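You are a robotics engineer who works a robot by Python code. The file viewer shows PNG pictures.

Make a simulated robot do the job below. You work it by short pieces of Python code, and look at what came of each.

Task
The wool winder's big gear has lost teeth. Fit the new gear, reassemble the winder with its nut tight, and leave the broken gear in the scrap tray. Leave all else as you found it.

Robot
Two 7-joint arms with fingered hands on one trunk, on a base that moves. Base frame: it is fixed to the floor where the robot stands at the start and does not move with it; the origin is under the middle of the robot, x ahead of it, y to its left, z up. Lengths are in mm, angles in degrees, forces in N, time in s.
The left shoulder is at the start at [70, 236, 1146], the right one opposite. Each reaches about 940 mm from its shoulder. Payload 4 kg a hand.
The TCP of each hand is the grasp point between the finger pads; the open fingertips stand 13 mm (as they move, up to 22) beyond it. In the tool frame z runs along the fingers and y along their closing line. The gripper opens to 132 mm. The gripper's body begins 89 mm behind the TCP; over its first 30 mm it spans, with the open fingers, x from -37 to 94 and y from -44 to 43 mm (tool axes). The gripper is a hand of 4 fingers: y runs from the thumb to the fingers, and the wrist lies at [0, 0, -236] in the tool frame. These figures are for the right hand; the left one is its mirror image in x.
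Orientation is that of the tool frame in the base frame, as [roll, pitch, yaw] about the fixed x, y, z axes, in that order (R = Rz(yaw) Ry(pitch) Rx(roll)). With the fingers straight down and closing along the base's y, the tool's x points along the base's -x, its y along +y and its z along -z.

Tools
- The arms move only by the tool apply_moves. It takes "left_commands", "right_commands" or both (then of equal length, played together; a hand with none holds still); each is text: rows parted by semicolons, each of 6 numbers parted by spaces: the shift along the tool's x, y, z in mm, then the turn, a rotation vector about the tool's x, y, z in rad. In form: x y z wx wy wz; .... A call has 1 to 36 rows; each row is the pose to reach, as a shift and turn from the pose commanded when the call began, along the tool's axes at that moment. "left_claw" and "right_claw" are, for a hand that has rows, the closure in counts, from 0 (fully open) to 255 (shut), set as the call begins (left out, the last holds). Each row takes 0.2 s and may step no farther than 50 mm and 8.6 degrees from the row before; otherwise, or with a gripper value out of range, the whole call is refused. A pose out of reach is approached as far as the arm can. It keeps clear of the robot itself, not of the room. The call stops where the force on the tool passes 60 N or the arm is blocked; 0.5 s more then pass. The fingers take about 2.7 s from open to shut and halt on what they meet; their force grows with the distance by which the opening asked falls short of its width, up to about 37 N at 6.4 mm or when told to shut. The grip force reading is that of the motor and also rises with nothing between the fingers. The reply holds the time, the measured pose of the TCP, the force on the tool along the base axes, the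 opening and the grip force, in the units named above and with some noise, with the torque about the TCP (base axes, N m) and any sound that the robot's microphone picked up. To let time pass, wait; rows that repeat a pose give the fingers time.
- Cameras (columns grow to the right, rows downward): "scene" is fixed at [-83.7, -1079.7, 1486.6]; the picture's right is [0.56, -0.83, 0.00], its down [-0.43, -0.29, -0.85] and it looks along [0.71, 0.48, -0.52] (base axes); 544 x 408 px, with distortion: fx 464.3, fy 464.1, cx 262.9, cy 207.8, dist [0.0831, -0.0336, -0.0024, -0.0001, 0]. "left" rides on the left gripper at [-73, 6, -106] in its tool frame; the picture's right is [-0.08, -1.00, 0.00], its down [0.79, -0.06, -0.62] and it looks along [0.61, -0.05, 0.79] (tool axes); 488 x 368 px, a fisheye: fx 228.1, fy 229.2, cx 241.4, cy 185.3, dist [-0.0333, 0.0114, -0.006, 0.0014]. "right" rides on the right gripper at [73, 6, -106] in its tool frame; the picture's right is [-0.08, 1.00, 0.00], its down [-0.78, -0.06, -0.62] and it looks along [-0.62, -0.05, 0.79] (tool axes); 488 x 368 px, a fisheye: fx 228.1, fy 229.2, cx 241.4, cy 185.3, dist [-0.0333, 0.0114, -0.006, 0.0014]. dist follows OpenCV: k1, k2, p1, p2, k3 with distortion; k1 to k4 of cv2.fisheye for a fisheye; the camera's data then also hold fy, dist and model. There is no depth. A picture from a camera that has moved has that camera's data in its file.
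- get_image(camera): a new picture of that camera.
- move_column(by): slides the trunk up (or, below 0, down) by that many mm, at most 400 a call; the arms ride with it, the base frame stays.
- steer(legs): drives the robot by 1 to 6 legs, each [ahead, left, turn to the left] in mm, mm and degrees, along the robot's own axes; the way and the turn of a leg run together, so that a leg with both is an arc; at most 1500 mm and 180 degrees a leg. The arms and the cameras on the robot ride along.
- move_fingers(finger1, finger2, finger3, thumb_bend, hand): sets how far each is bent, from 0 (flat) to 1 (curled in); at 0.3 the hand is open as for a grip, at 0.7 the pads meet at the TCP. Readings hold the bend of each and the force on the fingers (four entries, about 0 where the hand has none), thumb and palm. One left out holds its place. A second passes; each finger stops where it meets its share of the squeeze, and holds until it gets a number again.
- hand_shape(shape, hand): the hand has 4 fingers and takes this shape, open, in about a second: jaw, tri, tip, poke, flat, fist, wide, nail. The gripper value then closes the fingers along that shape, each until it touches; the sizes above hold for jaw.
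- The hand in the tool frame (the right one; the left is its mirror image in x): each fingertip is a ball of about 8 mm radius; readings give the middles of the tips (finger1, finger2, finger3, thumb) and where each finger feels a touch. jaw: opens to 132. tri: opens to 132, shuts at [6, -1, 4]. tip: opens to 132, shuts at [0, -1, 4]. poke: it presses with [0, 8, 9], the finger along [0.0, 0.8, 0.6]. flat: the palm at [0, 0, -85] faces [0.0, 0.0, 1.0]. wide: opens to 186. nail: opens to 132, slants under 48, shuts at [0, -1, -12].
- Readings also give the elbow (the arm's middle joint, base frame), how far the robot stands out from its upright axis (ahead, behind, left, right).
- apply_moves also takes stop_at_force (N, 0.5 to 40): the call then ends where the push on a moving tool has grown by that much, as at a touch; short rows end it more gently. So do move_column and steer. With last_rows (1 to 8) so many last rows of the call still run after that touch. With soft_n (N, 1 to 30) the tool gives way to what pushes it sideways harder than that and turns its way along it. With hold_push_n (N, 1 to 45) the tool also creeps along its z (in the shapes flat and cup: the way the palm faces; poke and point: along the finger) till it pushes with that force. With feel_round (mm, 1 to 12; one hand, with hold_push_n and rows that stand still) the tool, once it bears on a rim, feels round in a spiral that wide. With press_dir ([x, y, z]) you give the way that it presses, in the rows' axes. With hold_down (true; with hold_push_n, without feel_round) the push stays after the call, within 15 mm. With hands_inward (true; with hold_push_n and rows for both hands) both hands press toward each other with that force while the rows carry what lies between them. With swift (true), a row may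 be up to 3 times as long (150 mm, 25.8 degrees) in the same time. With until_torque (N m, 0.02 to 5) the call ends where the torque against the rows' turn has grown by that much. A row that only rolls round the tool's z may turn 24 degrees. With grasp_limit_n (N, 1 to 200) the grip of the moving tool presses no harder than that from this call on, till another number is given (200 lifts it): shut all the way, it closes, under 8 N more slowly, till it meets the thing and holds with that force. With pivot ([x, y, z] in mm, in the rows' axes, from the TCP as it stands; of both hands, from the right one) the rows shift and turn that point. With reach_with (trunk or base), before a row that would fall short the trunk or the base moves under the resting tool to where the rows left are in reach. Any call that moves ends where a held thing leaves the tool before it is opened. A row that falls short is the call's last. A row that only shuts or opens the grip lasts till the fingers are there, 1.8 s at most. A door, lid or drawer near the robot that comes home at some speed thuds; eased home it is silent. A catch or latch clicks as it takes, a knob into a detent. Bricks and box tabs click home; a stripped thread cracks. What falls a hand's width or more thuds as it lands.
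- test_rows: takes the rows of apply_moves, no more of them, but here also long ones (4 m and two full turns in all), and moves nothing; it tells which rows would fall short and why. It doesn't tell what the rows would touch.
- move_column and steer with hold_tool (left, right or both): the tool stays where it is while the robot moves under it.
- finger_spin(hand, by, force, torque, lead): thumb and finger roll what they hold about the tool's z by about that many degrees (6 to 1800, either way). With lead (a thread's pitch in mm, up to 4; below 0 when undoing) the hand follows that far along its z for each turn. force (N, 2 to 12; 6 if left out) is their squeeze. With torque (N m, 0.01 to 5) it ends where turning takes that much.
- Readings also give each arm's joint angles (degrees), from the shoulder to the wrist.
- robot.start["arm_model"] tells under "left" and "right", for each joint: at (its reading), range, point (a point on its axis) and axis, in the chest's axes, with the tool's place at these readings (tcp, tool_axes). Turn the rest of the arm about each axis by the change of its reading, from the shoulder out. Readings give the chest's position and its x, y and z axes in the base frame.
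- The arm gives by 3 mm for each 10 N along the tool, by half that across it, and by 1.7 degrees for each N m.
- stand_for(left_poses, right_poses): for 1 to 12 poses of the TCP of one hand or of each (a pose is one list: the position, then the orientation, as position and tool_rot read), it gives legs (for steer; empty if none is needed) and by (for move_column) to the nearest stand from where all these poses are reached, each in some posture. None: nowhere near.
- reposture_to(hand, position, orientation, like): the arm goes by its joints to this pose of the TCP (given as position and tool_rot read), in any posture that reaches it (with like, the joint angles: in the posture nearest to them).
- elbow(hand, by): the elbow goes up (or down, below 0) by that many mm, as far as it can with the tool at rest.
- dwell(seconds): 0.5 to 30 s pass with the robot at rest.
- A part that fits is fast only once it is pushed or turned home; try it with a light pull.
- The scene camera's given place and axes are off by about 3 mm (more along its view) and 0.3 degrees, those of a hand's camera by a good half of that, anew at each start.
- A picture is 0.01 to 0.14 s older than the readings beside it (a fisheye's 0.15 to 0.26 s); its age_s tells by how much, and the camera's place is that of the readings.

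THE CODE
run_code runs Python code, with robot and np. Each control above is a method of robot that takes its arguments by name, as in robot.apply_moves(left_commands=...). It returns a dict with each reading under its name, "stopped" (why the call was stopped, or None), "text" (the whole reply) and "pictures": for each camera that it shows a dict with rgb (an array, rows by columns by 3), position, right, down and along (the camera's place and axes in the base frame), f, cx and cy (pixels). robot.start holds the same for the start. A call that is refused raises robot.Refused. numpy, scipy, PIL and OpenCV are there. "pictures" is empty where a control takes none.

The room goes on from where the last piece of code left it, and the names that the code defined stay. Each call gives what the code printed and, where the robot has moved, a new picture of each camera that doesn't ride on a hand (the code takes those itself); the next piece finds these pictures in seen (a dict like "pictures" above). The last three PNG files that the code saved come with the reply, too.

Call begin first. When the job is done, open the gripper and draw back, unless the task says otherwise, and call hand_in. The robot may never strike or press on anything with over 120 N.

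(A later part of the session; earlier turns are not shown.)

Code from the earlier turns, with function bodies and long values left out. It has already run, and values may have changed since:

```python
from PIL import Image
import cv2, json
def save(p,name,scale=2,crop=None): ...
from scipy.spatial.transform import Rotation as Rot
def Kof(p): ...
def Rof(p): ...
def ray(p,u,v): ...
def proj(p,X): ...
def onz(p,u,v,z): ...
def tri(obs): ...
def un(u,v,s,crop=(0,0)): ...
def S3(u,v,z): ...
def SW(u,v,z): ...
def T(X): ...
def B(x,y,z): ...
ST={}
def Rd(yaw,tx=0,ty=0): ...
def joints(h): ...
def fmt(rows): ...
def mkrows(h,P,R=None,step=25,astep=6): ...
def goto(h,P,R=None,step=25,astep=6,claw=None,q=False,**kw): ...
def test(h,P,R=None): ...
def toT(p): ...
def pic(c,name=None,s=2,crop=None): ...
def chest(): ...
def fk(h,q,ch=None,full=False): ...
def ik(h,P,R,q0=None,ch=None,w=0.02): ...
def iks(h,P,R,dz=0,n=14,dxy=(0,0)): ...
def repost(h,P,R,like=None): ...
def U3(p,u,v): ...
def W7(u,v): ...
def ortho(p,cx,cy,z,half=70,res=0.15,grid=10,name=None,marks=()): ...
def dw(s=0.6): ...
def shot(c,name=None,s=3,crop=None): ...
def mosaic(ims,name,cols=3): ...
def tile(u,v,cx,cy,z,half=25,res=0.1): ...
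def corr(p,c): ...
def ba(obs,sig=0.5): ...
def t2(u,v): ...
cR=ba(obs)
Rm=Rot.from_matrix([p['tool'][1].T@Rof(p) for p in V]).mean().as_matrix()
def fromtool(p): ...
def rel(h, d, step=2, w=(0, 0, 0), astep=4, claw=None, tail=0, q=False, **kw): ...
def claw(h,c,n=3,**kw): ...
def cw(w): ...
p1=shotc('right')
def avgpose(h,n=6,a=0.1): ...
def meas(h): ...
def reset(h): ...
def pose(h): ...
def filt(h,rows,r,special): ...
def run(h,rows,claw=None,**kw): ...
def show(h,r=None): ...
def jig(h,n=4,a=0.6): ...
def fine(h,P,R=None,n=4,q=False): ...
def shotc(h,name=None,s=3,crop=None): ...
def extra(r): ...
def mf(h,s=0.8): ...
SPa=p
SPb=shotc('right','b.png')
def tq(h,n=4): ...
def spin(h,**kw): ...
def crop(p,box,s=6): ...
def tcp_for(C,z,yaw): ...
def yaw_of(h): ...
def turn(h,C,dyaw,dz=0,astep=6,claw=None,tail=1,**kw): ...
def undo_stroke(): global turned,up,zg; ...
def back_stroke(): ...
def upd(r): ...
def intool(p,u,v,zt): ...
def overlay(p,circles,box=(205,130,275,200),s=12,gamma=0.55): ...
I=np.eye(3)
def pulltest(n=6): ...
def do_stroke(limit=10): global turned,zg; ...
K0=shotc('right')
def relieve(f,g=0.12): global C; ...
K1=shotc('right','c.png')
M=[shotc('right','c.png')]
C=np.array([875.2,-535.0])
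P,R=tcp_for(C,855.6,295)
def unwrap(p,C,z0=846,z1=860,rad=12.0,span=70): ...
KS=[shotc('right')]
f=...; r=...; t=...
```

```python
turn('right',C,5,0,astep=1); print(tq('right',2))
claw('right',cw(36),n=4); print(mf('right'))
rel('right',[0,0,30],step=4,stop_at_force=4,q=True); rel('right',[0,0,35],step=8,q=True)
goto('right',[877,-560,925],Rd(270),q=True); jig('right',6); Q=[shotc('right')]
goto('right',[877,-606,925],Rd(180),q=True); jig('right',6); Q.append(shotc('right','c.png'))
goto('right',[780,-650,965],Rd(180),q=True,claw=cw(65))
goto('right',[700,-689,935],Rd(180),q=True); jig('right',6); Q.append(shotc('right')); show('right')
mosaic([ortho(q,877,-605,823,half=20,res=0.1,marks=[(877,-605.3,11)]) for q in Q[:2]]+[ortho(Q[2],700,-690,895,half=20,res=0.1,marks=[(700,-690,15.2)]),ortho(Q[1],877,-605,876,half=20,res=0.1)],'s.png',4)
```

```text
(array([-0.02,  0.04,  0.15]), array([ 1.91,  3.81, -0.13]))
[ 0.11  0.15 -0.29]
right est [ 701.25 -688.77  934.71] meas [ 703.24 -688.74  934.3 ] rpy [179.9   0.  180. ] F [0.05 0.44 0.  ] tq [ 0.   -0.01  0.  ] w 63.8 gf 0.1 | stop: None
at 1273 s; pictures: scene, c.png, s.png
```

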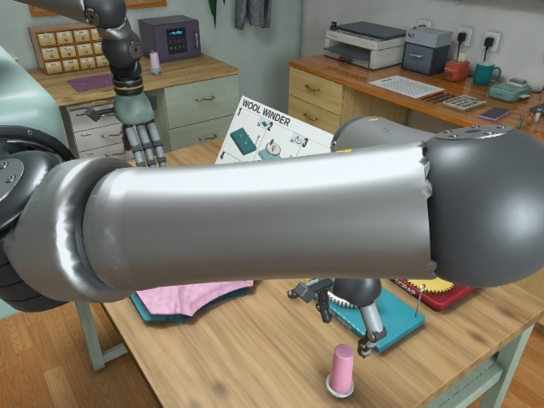

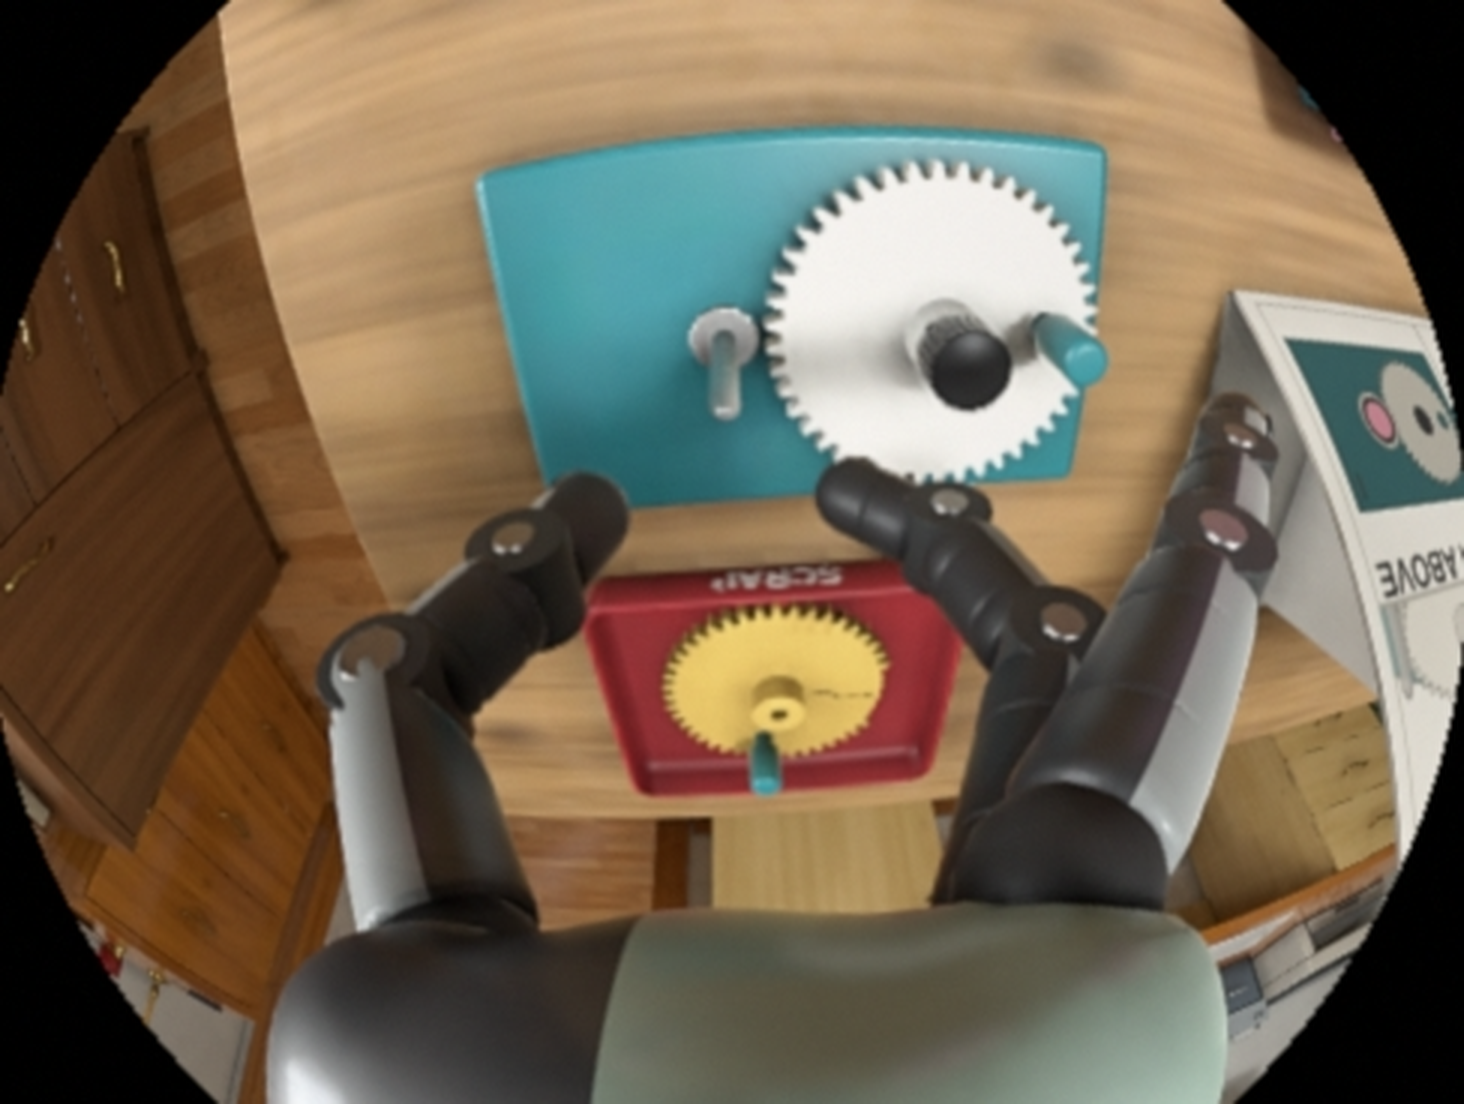

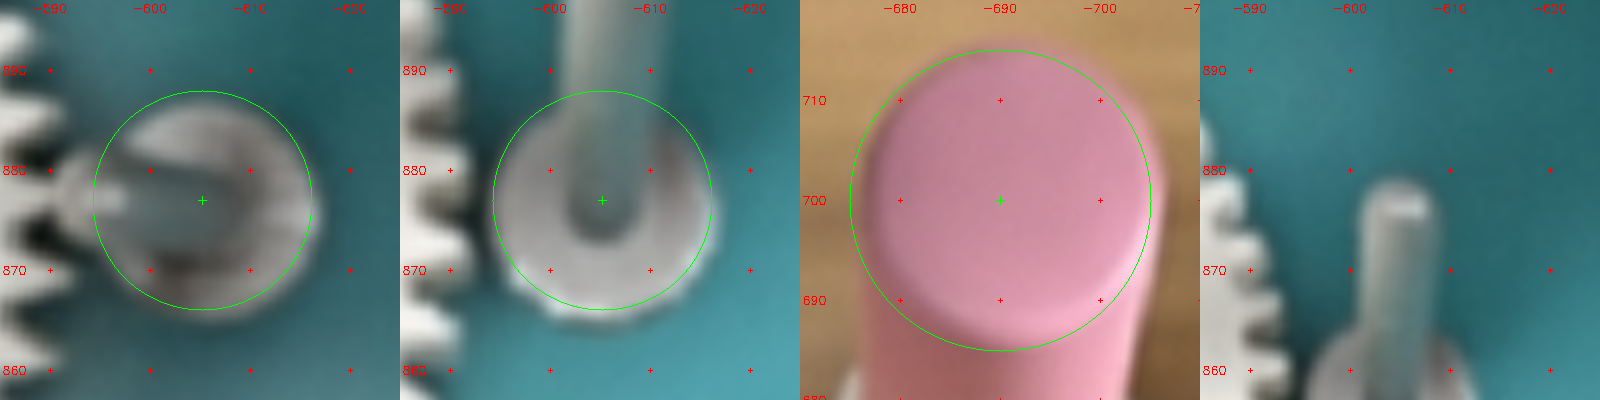

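```python
goto('right',[700.5,-690.2,895],Rd(180),step=6,q=True,stop_at_force=4); jig('right',4)
goto('right',[700.5,-690.2,871],Rd(180),step=4,stop_at_force=4)
S1=shotc('right')
mosaic([ortho(S1,700,-690,895,half=20,res=0.1,marks=[(*pose('right')[0][:2]+[0,-1.0],15.2)])],'s.png',1)
```

```text
right est [ 700.43 -690.17  871.01] meas [ 699.83 -689.91  871.1 ] rpy [-179.8    0.4 -179.9] F [-0.88 -0.22  0.2 ] tq [ 0.   -0.01  0.01] w 63.8 gf 0.0 | stop: None
at 1279 s; pictures: scene, s.png
```

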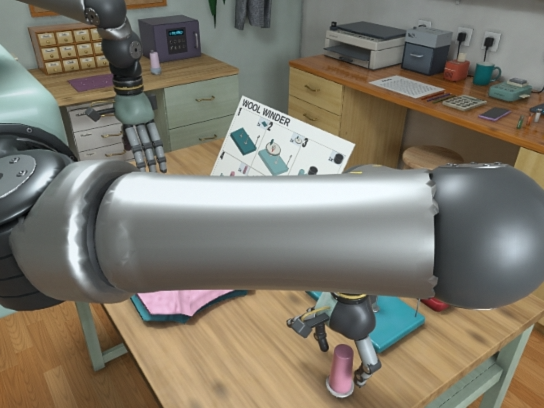

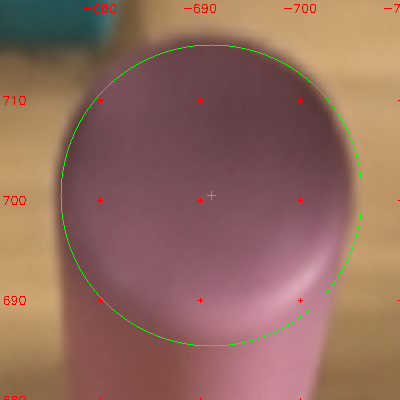

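```python
rel('right',[0.8,0.6,0],tail=1,q=True)
claw('right',cw(40),n=3)
claw('right',255,n=5,grasp_limit_n=10); print(mf('right'),ST['right_touch'],ST['right_finger forces']); show('right')
rel('right',[0,0,10],step=2,tail=1,q=True); rel('right',[0,0,100],step=10,tail=1); print(mf('right'),ST['right_touch'])
goto('right',[876.2,-604.6,980],Rd(180),step=12,q=True); jig('right',6); goto('right',[876.2,-604.6,963.6],Rd(180),step=4)
S2=shotc('right','c.png')
mosaic([crop(q,(195,80,285,230),5) for q in (SPb,S2,SPa)],'s.png',3)
mosaic([overlay(S2,[((0,-0.5,57),23.5,I),((0,-0.5,-24),15.2,I)],box=(200,95,280,230),s=7,gamma=0.8)],'o.png',1)
```

```text
[ 0.23 -0.24  0.03] [None, [-1.2, 15.6, 4.1], None, [-0.4, -16.6, 3.9]] [0.0, 8.7, 0.0, 0.0, 8.7, 0.0]
right est [ 701.22 -689.61  871.13] meas [ 700.94 -690.02  872.2 ] rpy [-179.8    0.4 -179.9] F [-0.47 -0.18 -0.3 ] tq [-0.    0.03  0.01] w 29.0 gf 10.1 | stop: None
right est [ 701.66 -689.45  980.24] meas [ 702.81 -689.32  977.6 ] rpy [-179.8    0.4 -179.9] F [ 0.06 -0.73 -0.5 ] tq [ 0.02  0.02 -0.02] w 29.0 gf 10.2 | stop: None
[ 0.02 -0.15 -0.85] [None, [-0.9, 16.0, 5.2], None, [-1.5, -16.6, 4.3]]
right est [ 876.14 -604.63  963.6 ] meas [ 875.67 -604.84  963.6 ] rpy [-179.8   -0.1  179.9] F [0.21 0.29 0.2 ] tq [ 0.01  0.   -0.02] w 29.0 gf 10.3 | stop: None
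at 1298 s; pictures: scene, c.png, s.png, o.png
```

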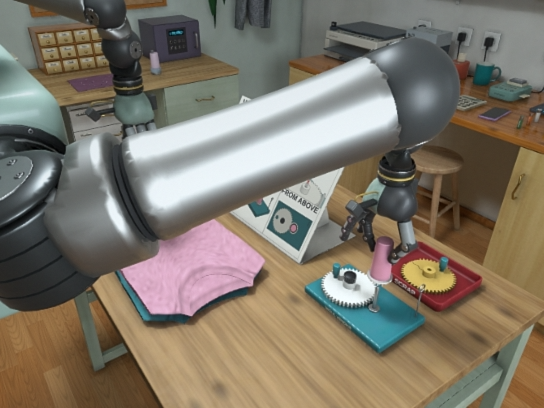

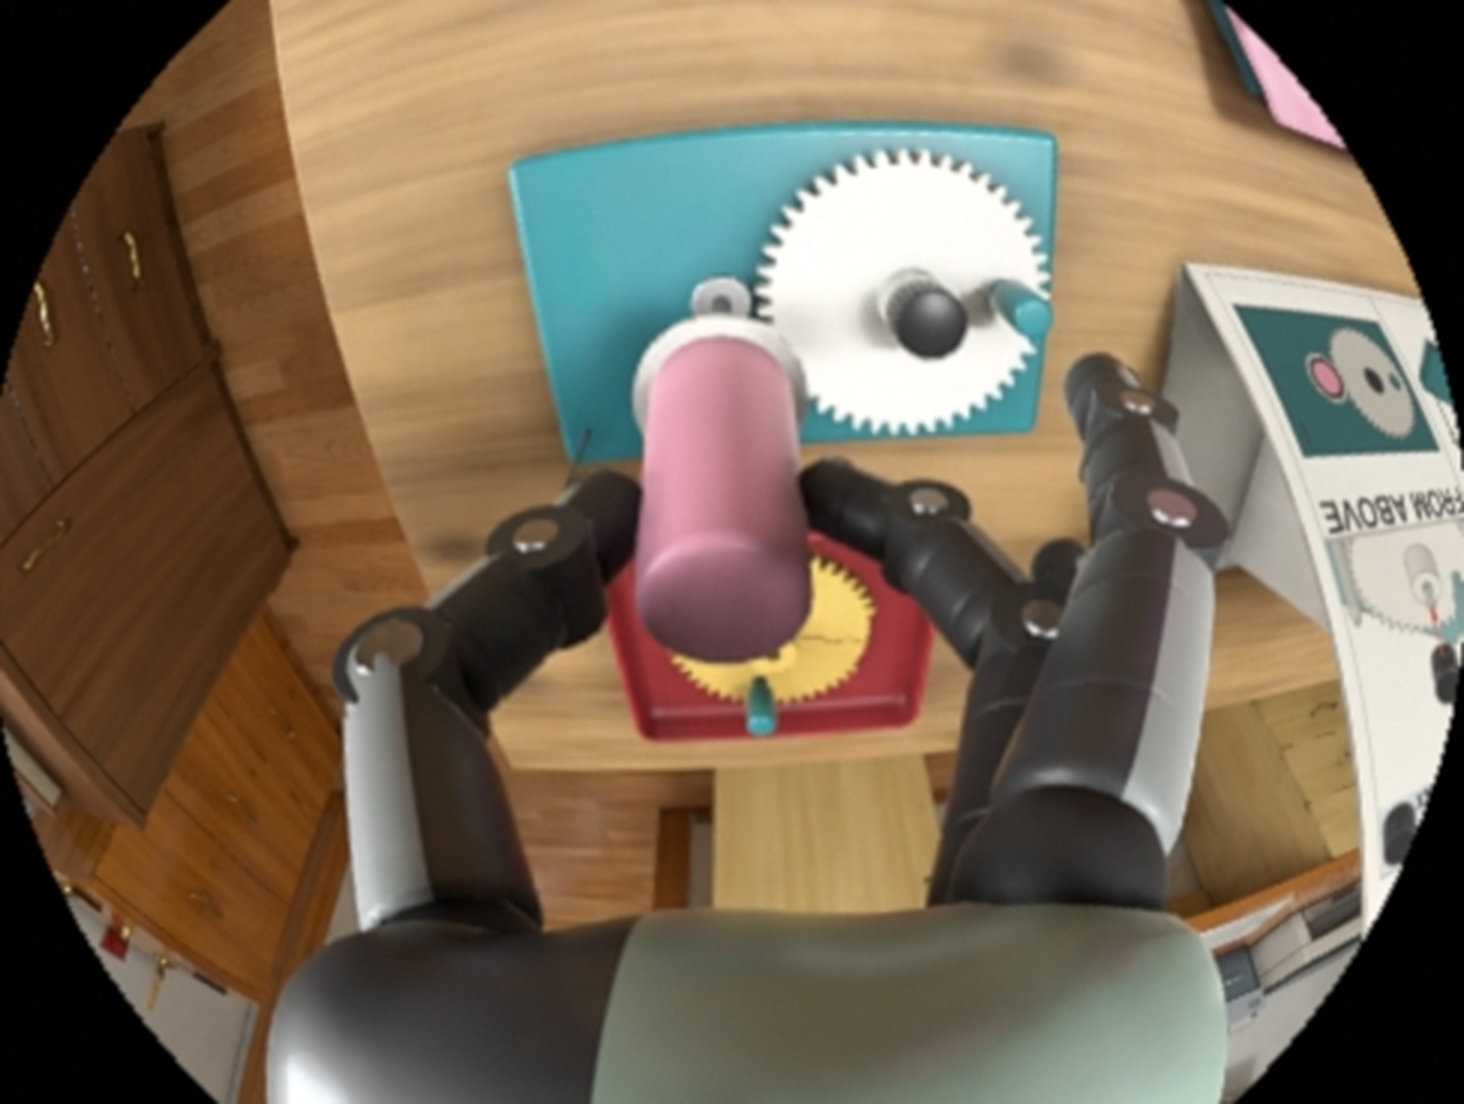

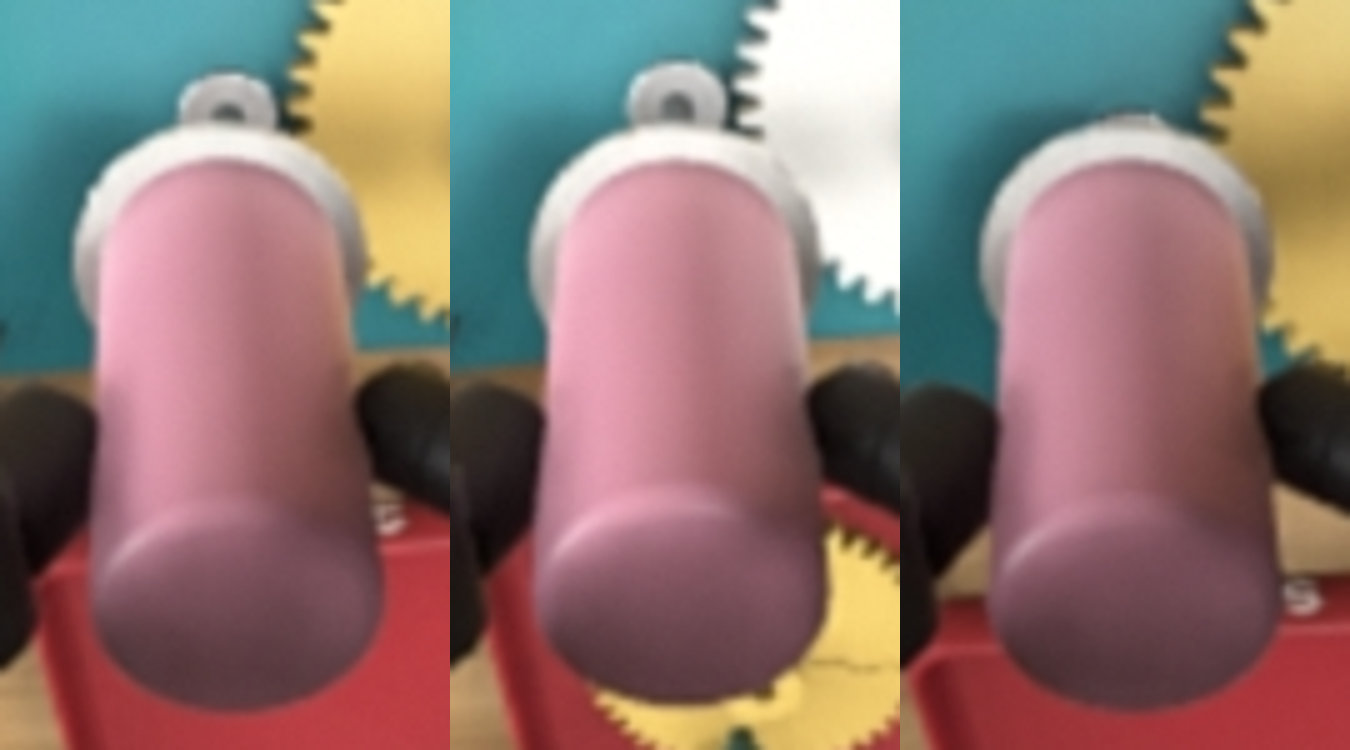

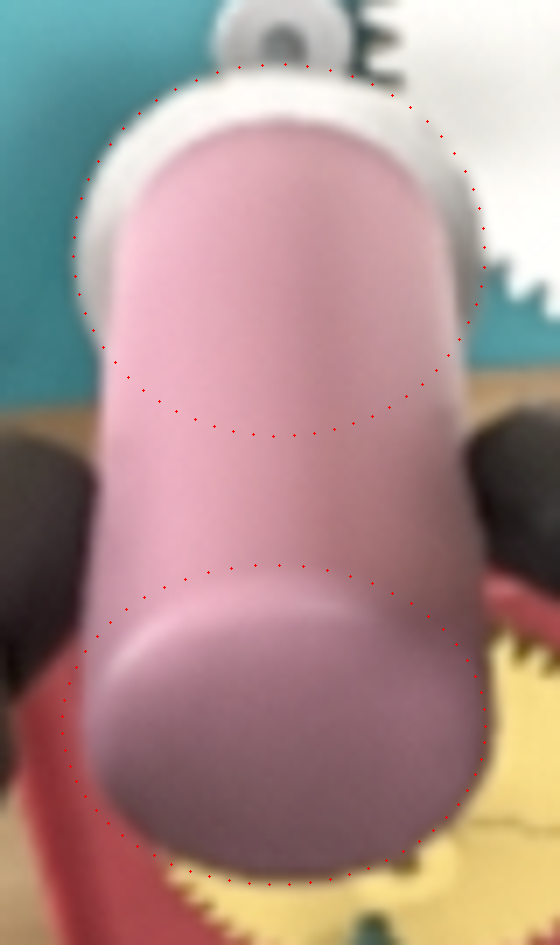

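```python
SPb2=dict(SPb); SPb2['position']=SPb['position']+[0,0,3.3]
def fl(q): P,R=q['tool']; Rm_=Rof(q)@Rot.from_rotvec(np.radians(cR[3:])).as_matrix().T@Rm.T; return P+Rm_@np.array([-0.3,-0.4,70])
print(fl(SPb2),fl(S2),SPb['tool'][0],S2['tool'][0])
mosaic([ortho(SPb2,860,-604,823,half=20,res=0.08,marks=[(*fl(SPb2)[:2],11)]),ortho(S2,876,-605,823,half=20,res=0.08,marks=[(*fl(S2)[:2],11)])],'s.png',2)
```

```text
[ 860.61 -604.68  893.56] [ 876.43 -605.15  893.6 ] [ 859.94 -604.28  963.56] [ 876.14 -604.63  963.6 ]
at 1298 s; pictures: s.png
```

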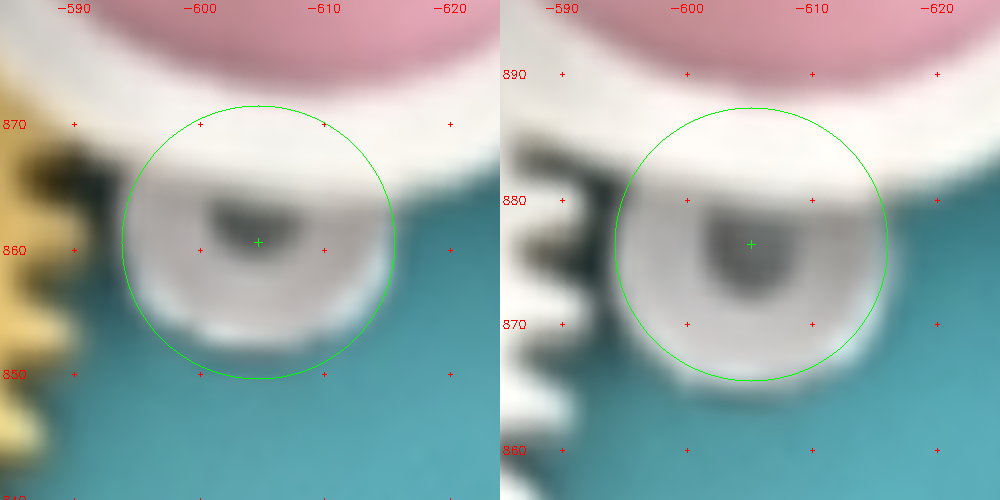

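```python
rel('right',[-1.0,0,-10],step=2,stop_at_force=3,tail=1)
for i in range(26):
    r=rel('right',[0,0,-2],step=1,tail=1,q=True); f=mf('right',.5); print(pose('right')[0],f)
    if f[2]>1.5 or np.linalg.norm(f[:2])>3: break
S3_=shotc('right','c.png')
s=pic('scene','t.png',7,(290,220,440,360))
```

```text
right est [ 875.22 -604.83  953.59] meas [ 875.86 -606.47  953.5 ] rpy [-180.    -0.4 -180. ] F [ 0.12  0.26 -1.  ] tq [-0.03  0.02 -0.02] w 29.0 gf 10.0 | stop: None
[ 875.3  -604.77  951.67] [ 0.04  0.   -0.41]
[ 875.38 -604.8   949.72] [ 0.03  0.2  -0.77]
[ 875.43 -604.85  947.75] [ 0.06  0.35 -0.28]
[ 875.44 -604.95  945.86] [ 0.02 -0.33 -0.68]
[ 875.25 -605.02  943.96] [-0.14  0.16 -0.71]
[ 875.17 -605.11  942.  ] [ 0.17  0.89 -0.68]
[ 875.12 -605.21  940.14] [-0.3   0.38 -0.55]
[ 875.13 -605.27  938.14] [-0.05  0.26 -0.08]
[ 875.16 -605.26  936.14] [0.13 0.51 0.05]
[ 875.25 -605.28  934.16] [-0.15  0.71 -0.68]
[ 875.19 -605.25  932.13] [ 0.39  0.54 -0.97]
[ 875.13 -605.32  930.11] [-0.29  1.07 -0.53]
[ 875.09 -605.33  928.09] [-0.27  0.22 -0.56]
[ 875.12 -605.27  926.18] [ 0.21  0.08 -0.72]
[ 875.12 -605.27  924.24] [ 0.01  0.09 -0.87]
[ 875.14 -605.27  922.23] [-0.52  0.31 -0.84]
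[ 875.08 -605.27  920.24] [ 0.34  0.58 -0.49]
[ 875.13 -605.23  918.32] [-0.06  0.62 -0.19]
[ 875.14 -605.21  916.41] [-0.16  0.38 -0.15]
[ 875.16 -605.25  914.37] [-0.44  0.77 -0.04]
[ 875.16 -605.28  912.35] [-0.09  0.98 -0.23]
[ 875.1  -605.31  910.34] [-0.33  0.61 -0.37]
[ 875.09 -605.29  908.34] [ 0.19  0.52 -0.03]
[ 875.06 -605.33  906.33] [ 0.21  0.99 -0.38]
[ 875.01 -605.32  904.32] [ 0.28  0.94 -0.42]
[ 874.95 -605.34  902.29] [ 0.01  0.59 -0.79]
at 1334 s; pictures: scene, c.png, t.png
```

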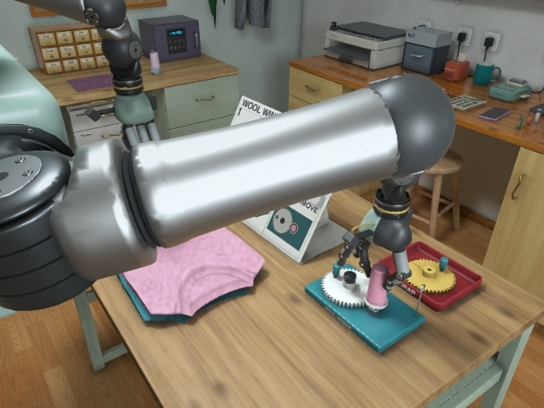

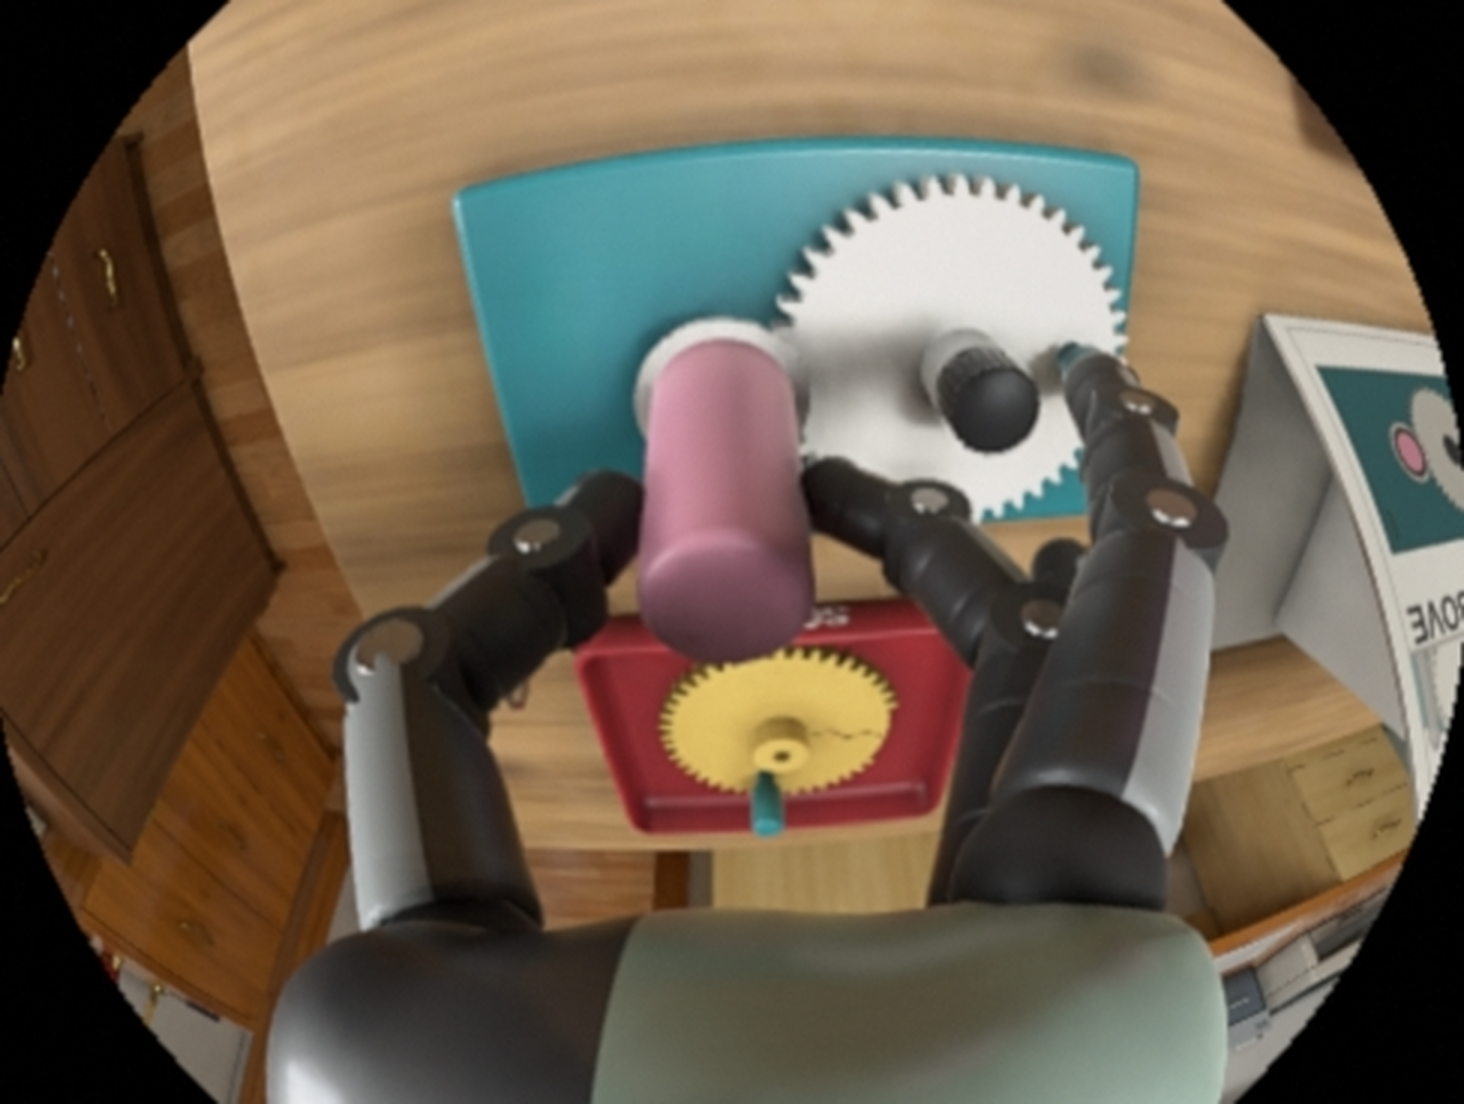

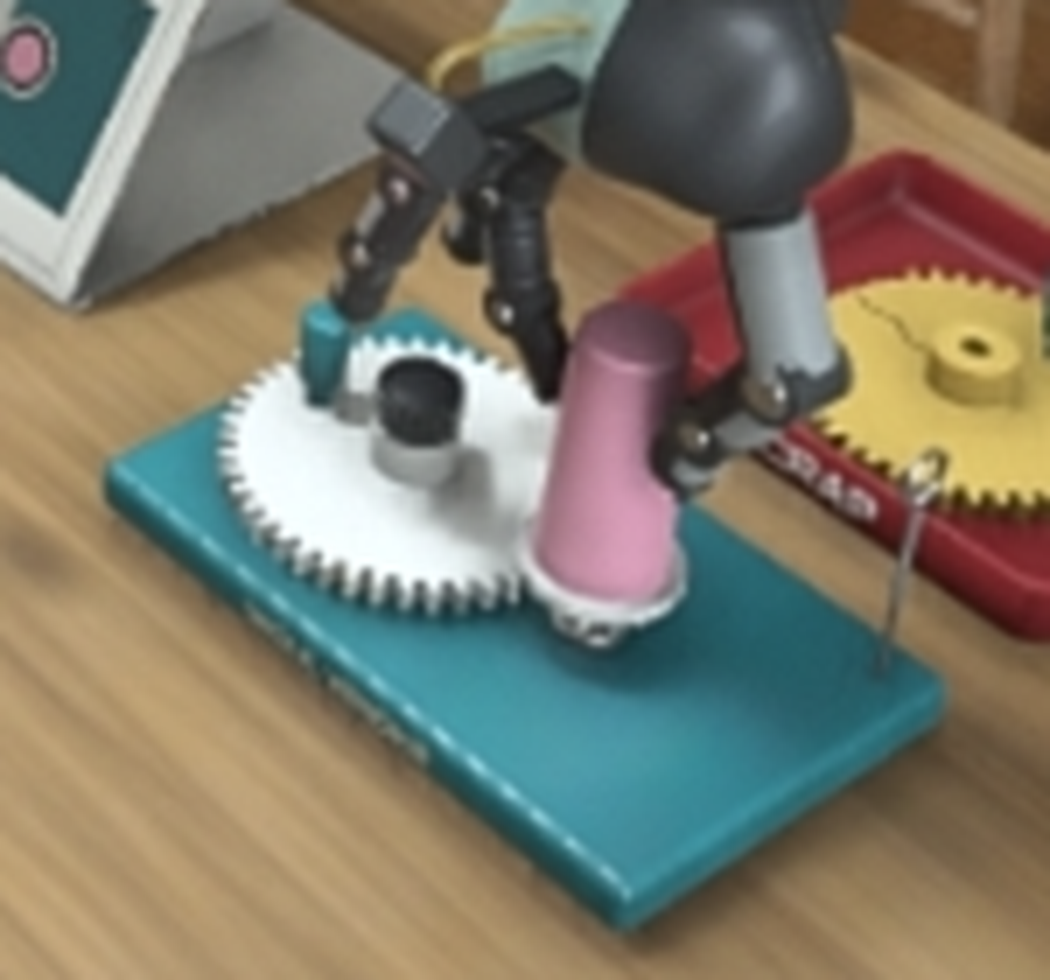

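```python
rel('right',[0.3,0.4,0],q=True)
for i in range(18):
    r=rel('right',[0,0,-0.8],step=1,tail=1,q=True); f=mf('right',.5); print(pose('right')[0],f,T(ST['right_torque']))
    if f[2]>1.8 or np.linalg.norm(f[:2])>3.5: break
S4=shotc('right','c.png')
```

```text
[ 875.21 -604.92  901.51] [-0.46 -0.52 -0.13] [-0.   -0.02  0.01]
[ 875.24 -604.91  900.77] [-1.84 -0.23  0.8 ] [-0.01  0.02 -0.02]
[ 875.22 -604.97  900.01] [-0.73  0.96  0.45] [ 0.05 -0.01  0.  ]
[ 875.23 -605.    899.21] [-0.46  1.07 -0.76] [ 0.02  0.01 -0.01]
[ 875.19 -605.03  898.41] [-0.29  0.41 -0.35] [ 0.04 -0.01 -0.01]
[ 875.11 -605.05  897.6 ] [-0.21  0.36 -0.1 ] [ 0.02 -0.    0.01]
[ 875.06 -605.01  896.77] [-0.1   0.71 -0.75] [ 0.04 -0.01  0.01]
[ 875.01 -605.03  896.  ] [-0.17  0.8  -0.54] [ 0.01 -0.01  0.01]
[ 874.96 -605.04  895.27] [-0.12  0.49 -0.25] [ 0.01 -0.05  0.03]
[ 874.92 -605.08  894.45] [ 0.32  0.27 -0.53] [-0.03 -0.01  0.02]
[ 874.88 -605.11  893.65] [-1.08 -0.05  1.61] [ 0.08 -0.02  0.  ]
[ 874.86 -605.14  892.87] [-1.82  0.23  3.39] [-0.02  0.02 -0.02]
at 1348 s; pictures: scene, c.png
```

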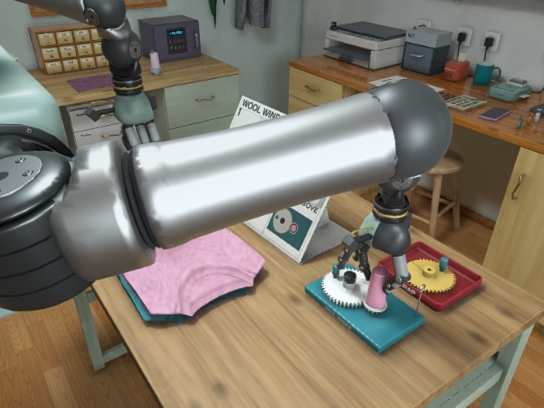

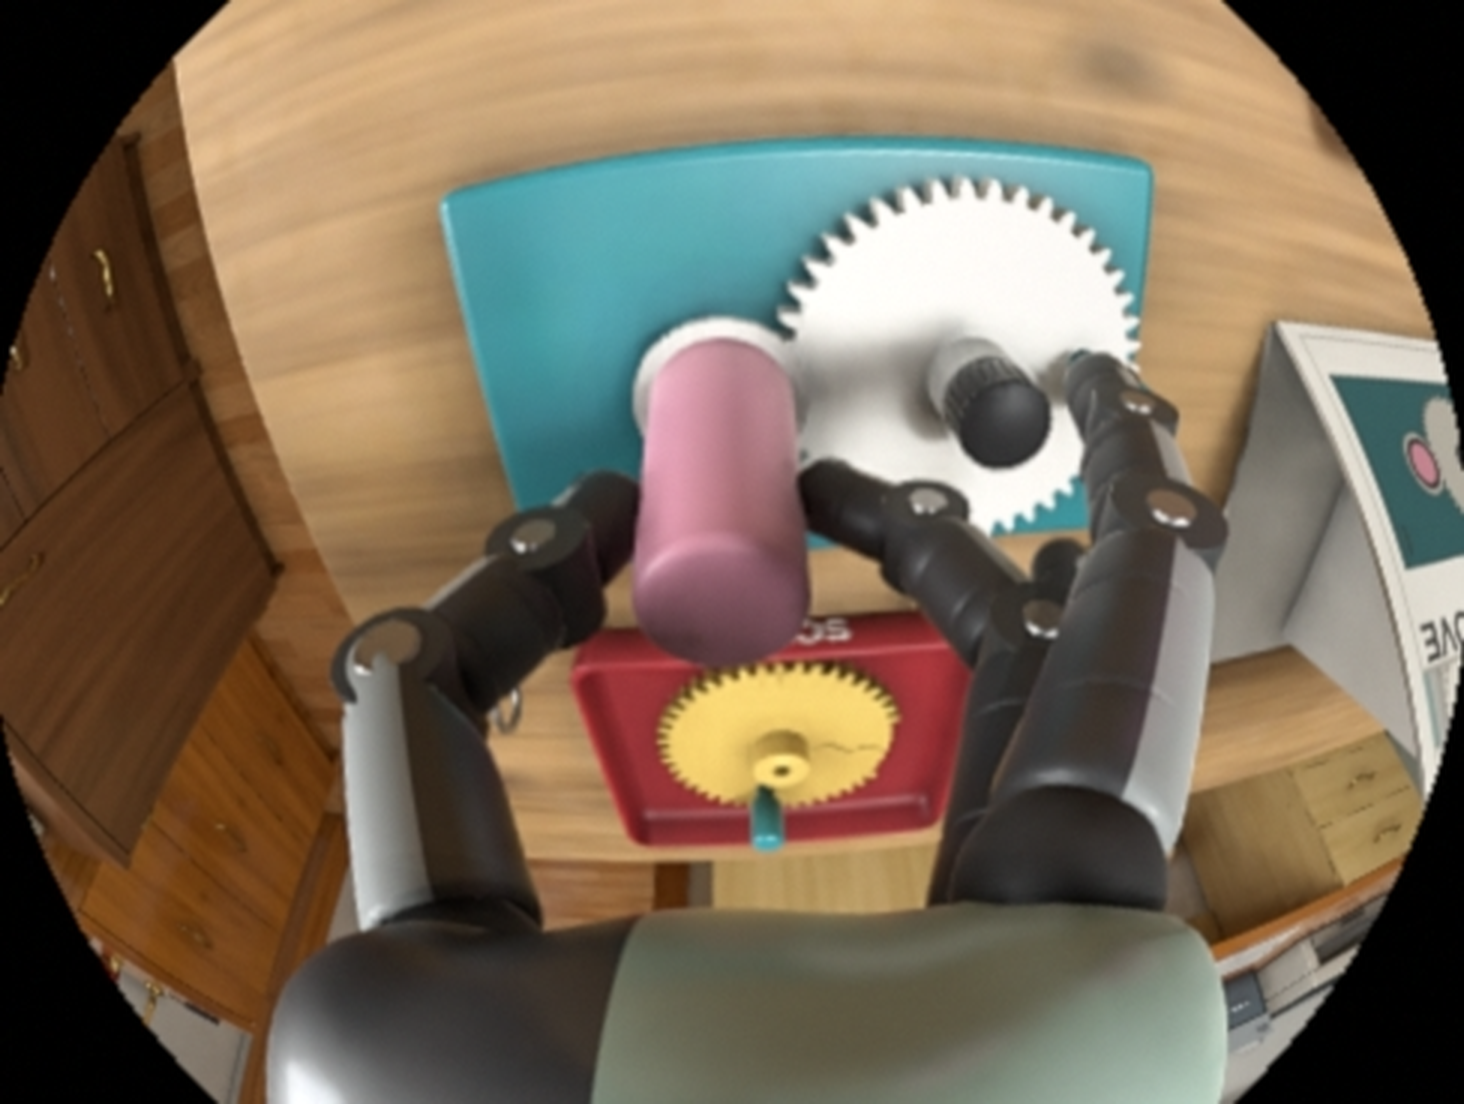

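```python
rel('right',[0,0,0.6],q=True,tail=1)
P,R=pose('right'); Cs=(P+R@np.array([-0.3,-0.5,0]))[:2]
for k in range(3):
    r=turn('right',Cs,10,0,astep=2); t,f=tq('right',2); print(round(yaw_of('right')),t,f,r['stopped'])
    if abs(t[2])>0.15 or np.linalg.norm(f)>6: break
for i in range(4):
    f=mf('right',.5); print(pose('right')[0],f)
    if f[2]>2: break
    rel('right',[0,0,-0.6],tail=1,q=True)
rel('right',[0,0,1],tail=1,q=True)
claw('right',cw(45),n=4); claw('right',cw(65),n=3); print(mf('right'))
rel('right',[0,0,30],step=5,stop_at_force=4,q=True); rel('right',[0,0,30],step=8,q=True)
goto('right',[876,-604.4,950],Rd(180),q=True); jig('right',6)
F1=shotc('right','c.png')
p1b=dict(p1); p1b['position']=p1['position']+[0,0,3.3]
mosaic([ortho(Q[1],876,-560,831.3,half=90,res=0.25,grid=20),ortho(F1,876,-560,831.3,half=90,res=0.25,grid=20)],'s.png',2)
mosaic([crop(q,(190,40,380,190),4) for q in (p1,F1)],'o.png',2); print(p1['tool'][0],F1['tool'][0])
```

```text
190 [ 0.01  0.03 -0.01] [-2.06  0.78 -0.25] None
200 [ 0.01 -0.01 -0.01] [-0.43 -0.25  1.67] None
210 [ 0.03  0.02 -0.03] [-1.97 -0.43  2.13] None
[ 874.64 -605.64  893.55] [-2.06 -0.26  2.42]
[-0.01  0.18  0.09]
[ 859.52 -603.61  950.1 ] [ 875.6  -605.17  950.31]
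at 1369 s; pictures: scene, c.png, s.png, o.png
```

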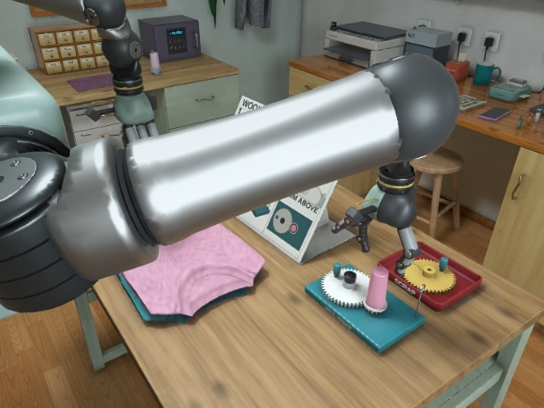

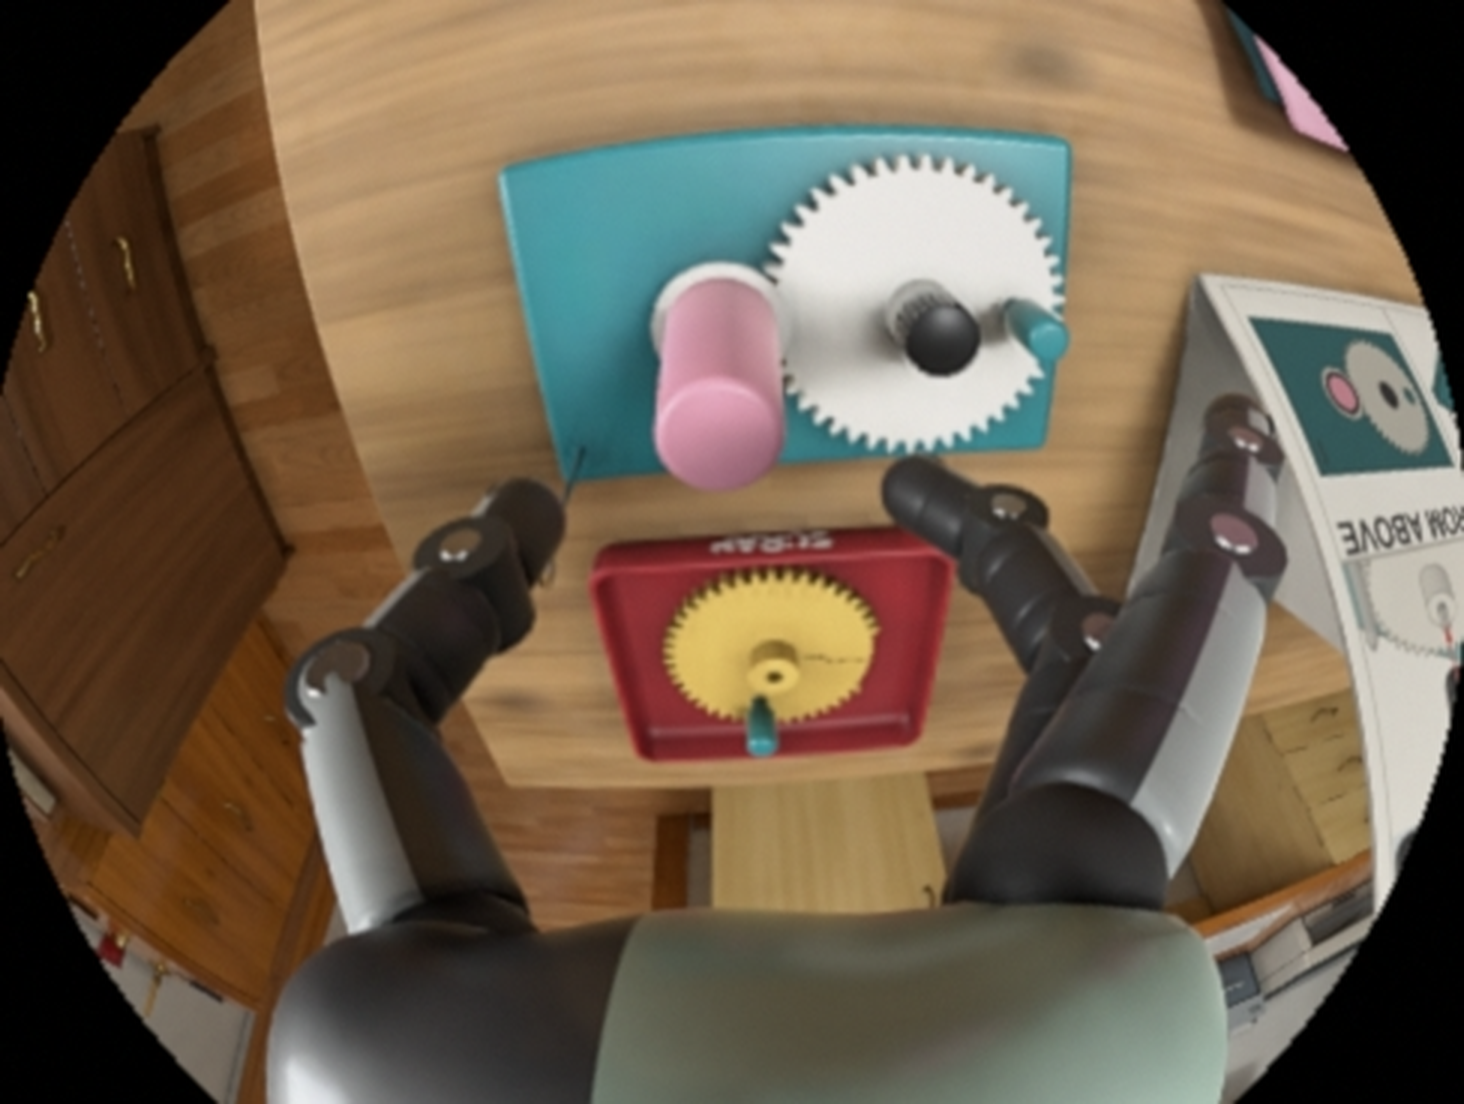

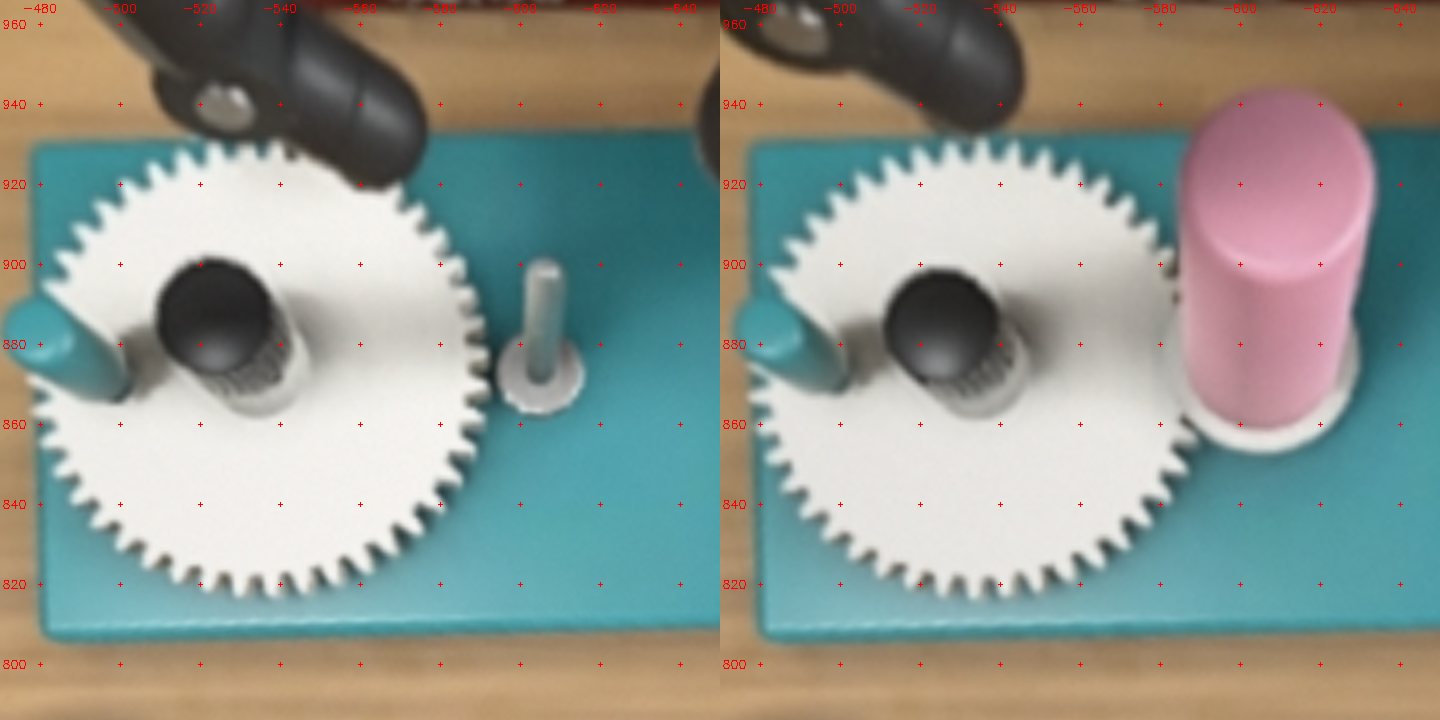

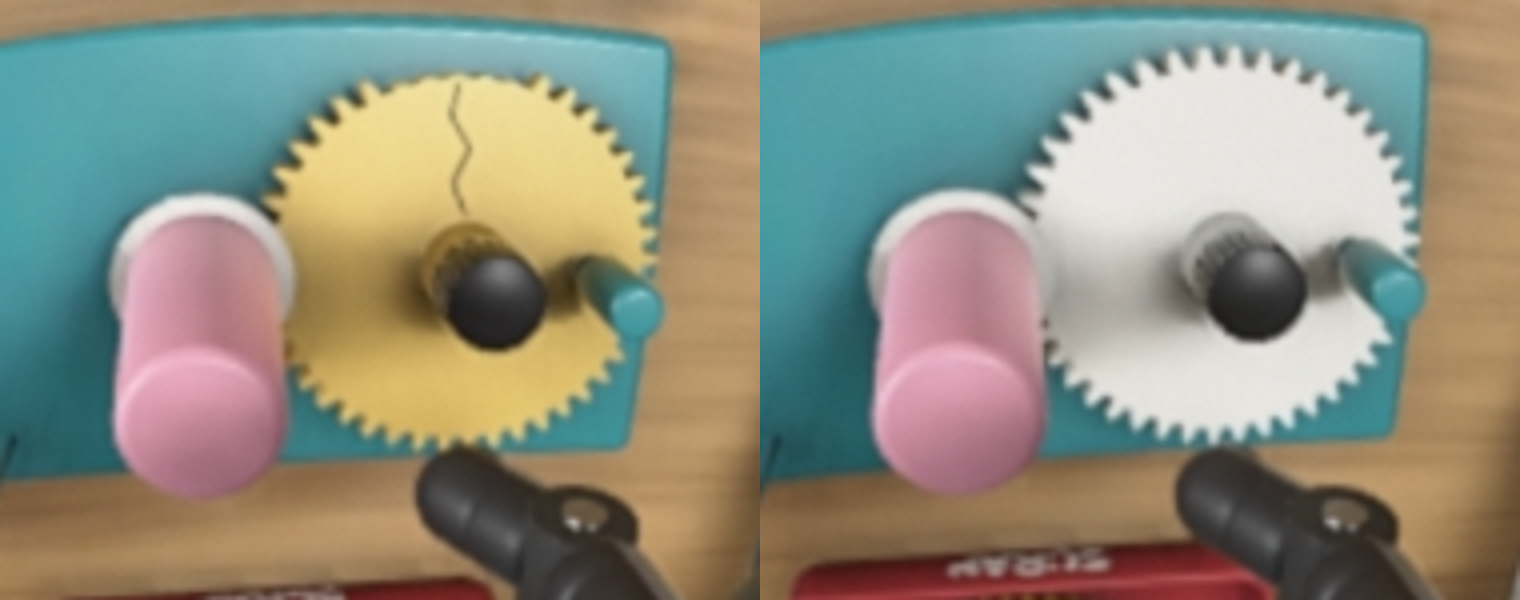

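```python
goto('right',[760,-580,965],Rd(180),q=True,claw=0)
goto('right',[750,-575,850],Rd(180,0,-30),step=12,astep=4,stop_at_force=6); joints('right')
F2=shotc('right')
Image.fromarray(F2['rgb'].astype(np.uint8)).rotate(180).crop((120,50,380,250)).resize((1430,1100),Image.LANCZOS).save('c.png')
```

```text
right est [ 750.2  -574.9   848.18] meas [ 750.33 -574.83  847.  ] rpy [180.   30.  179.7] F [ 0.48  0.71 -0.3 ] tq [ 0.01 -0.03 -0.01] w 132.0 gf 0.0 | stop: None
right [97.0, 33.1, -125.8, 125.0, -57.6, -42.7, 85.7] elbow [ 631.07 -820.67 1271.7 ]
at 1376 s; pictures: scene, c.png
```

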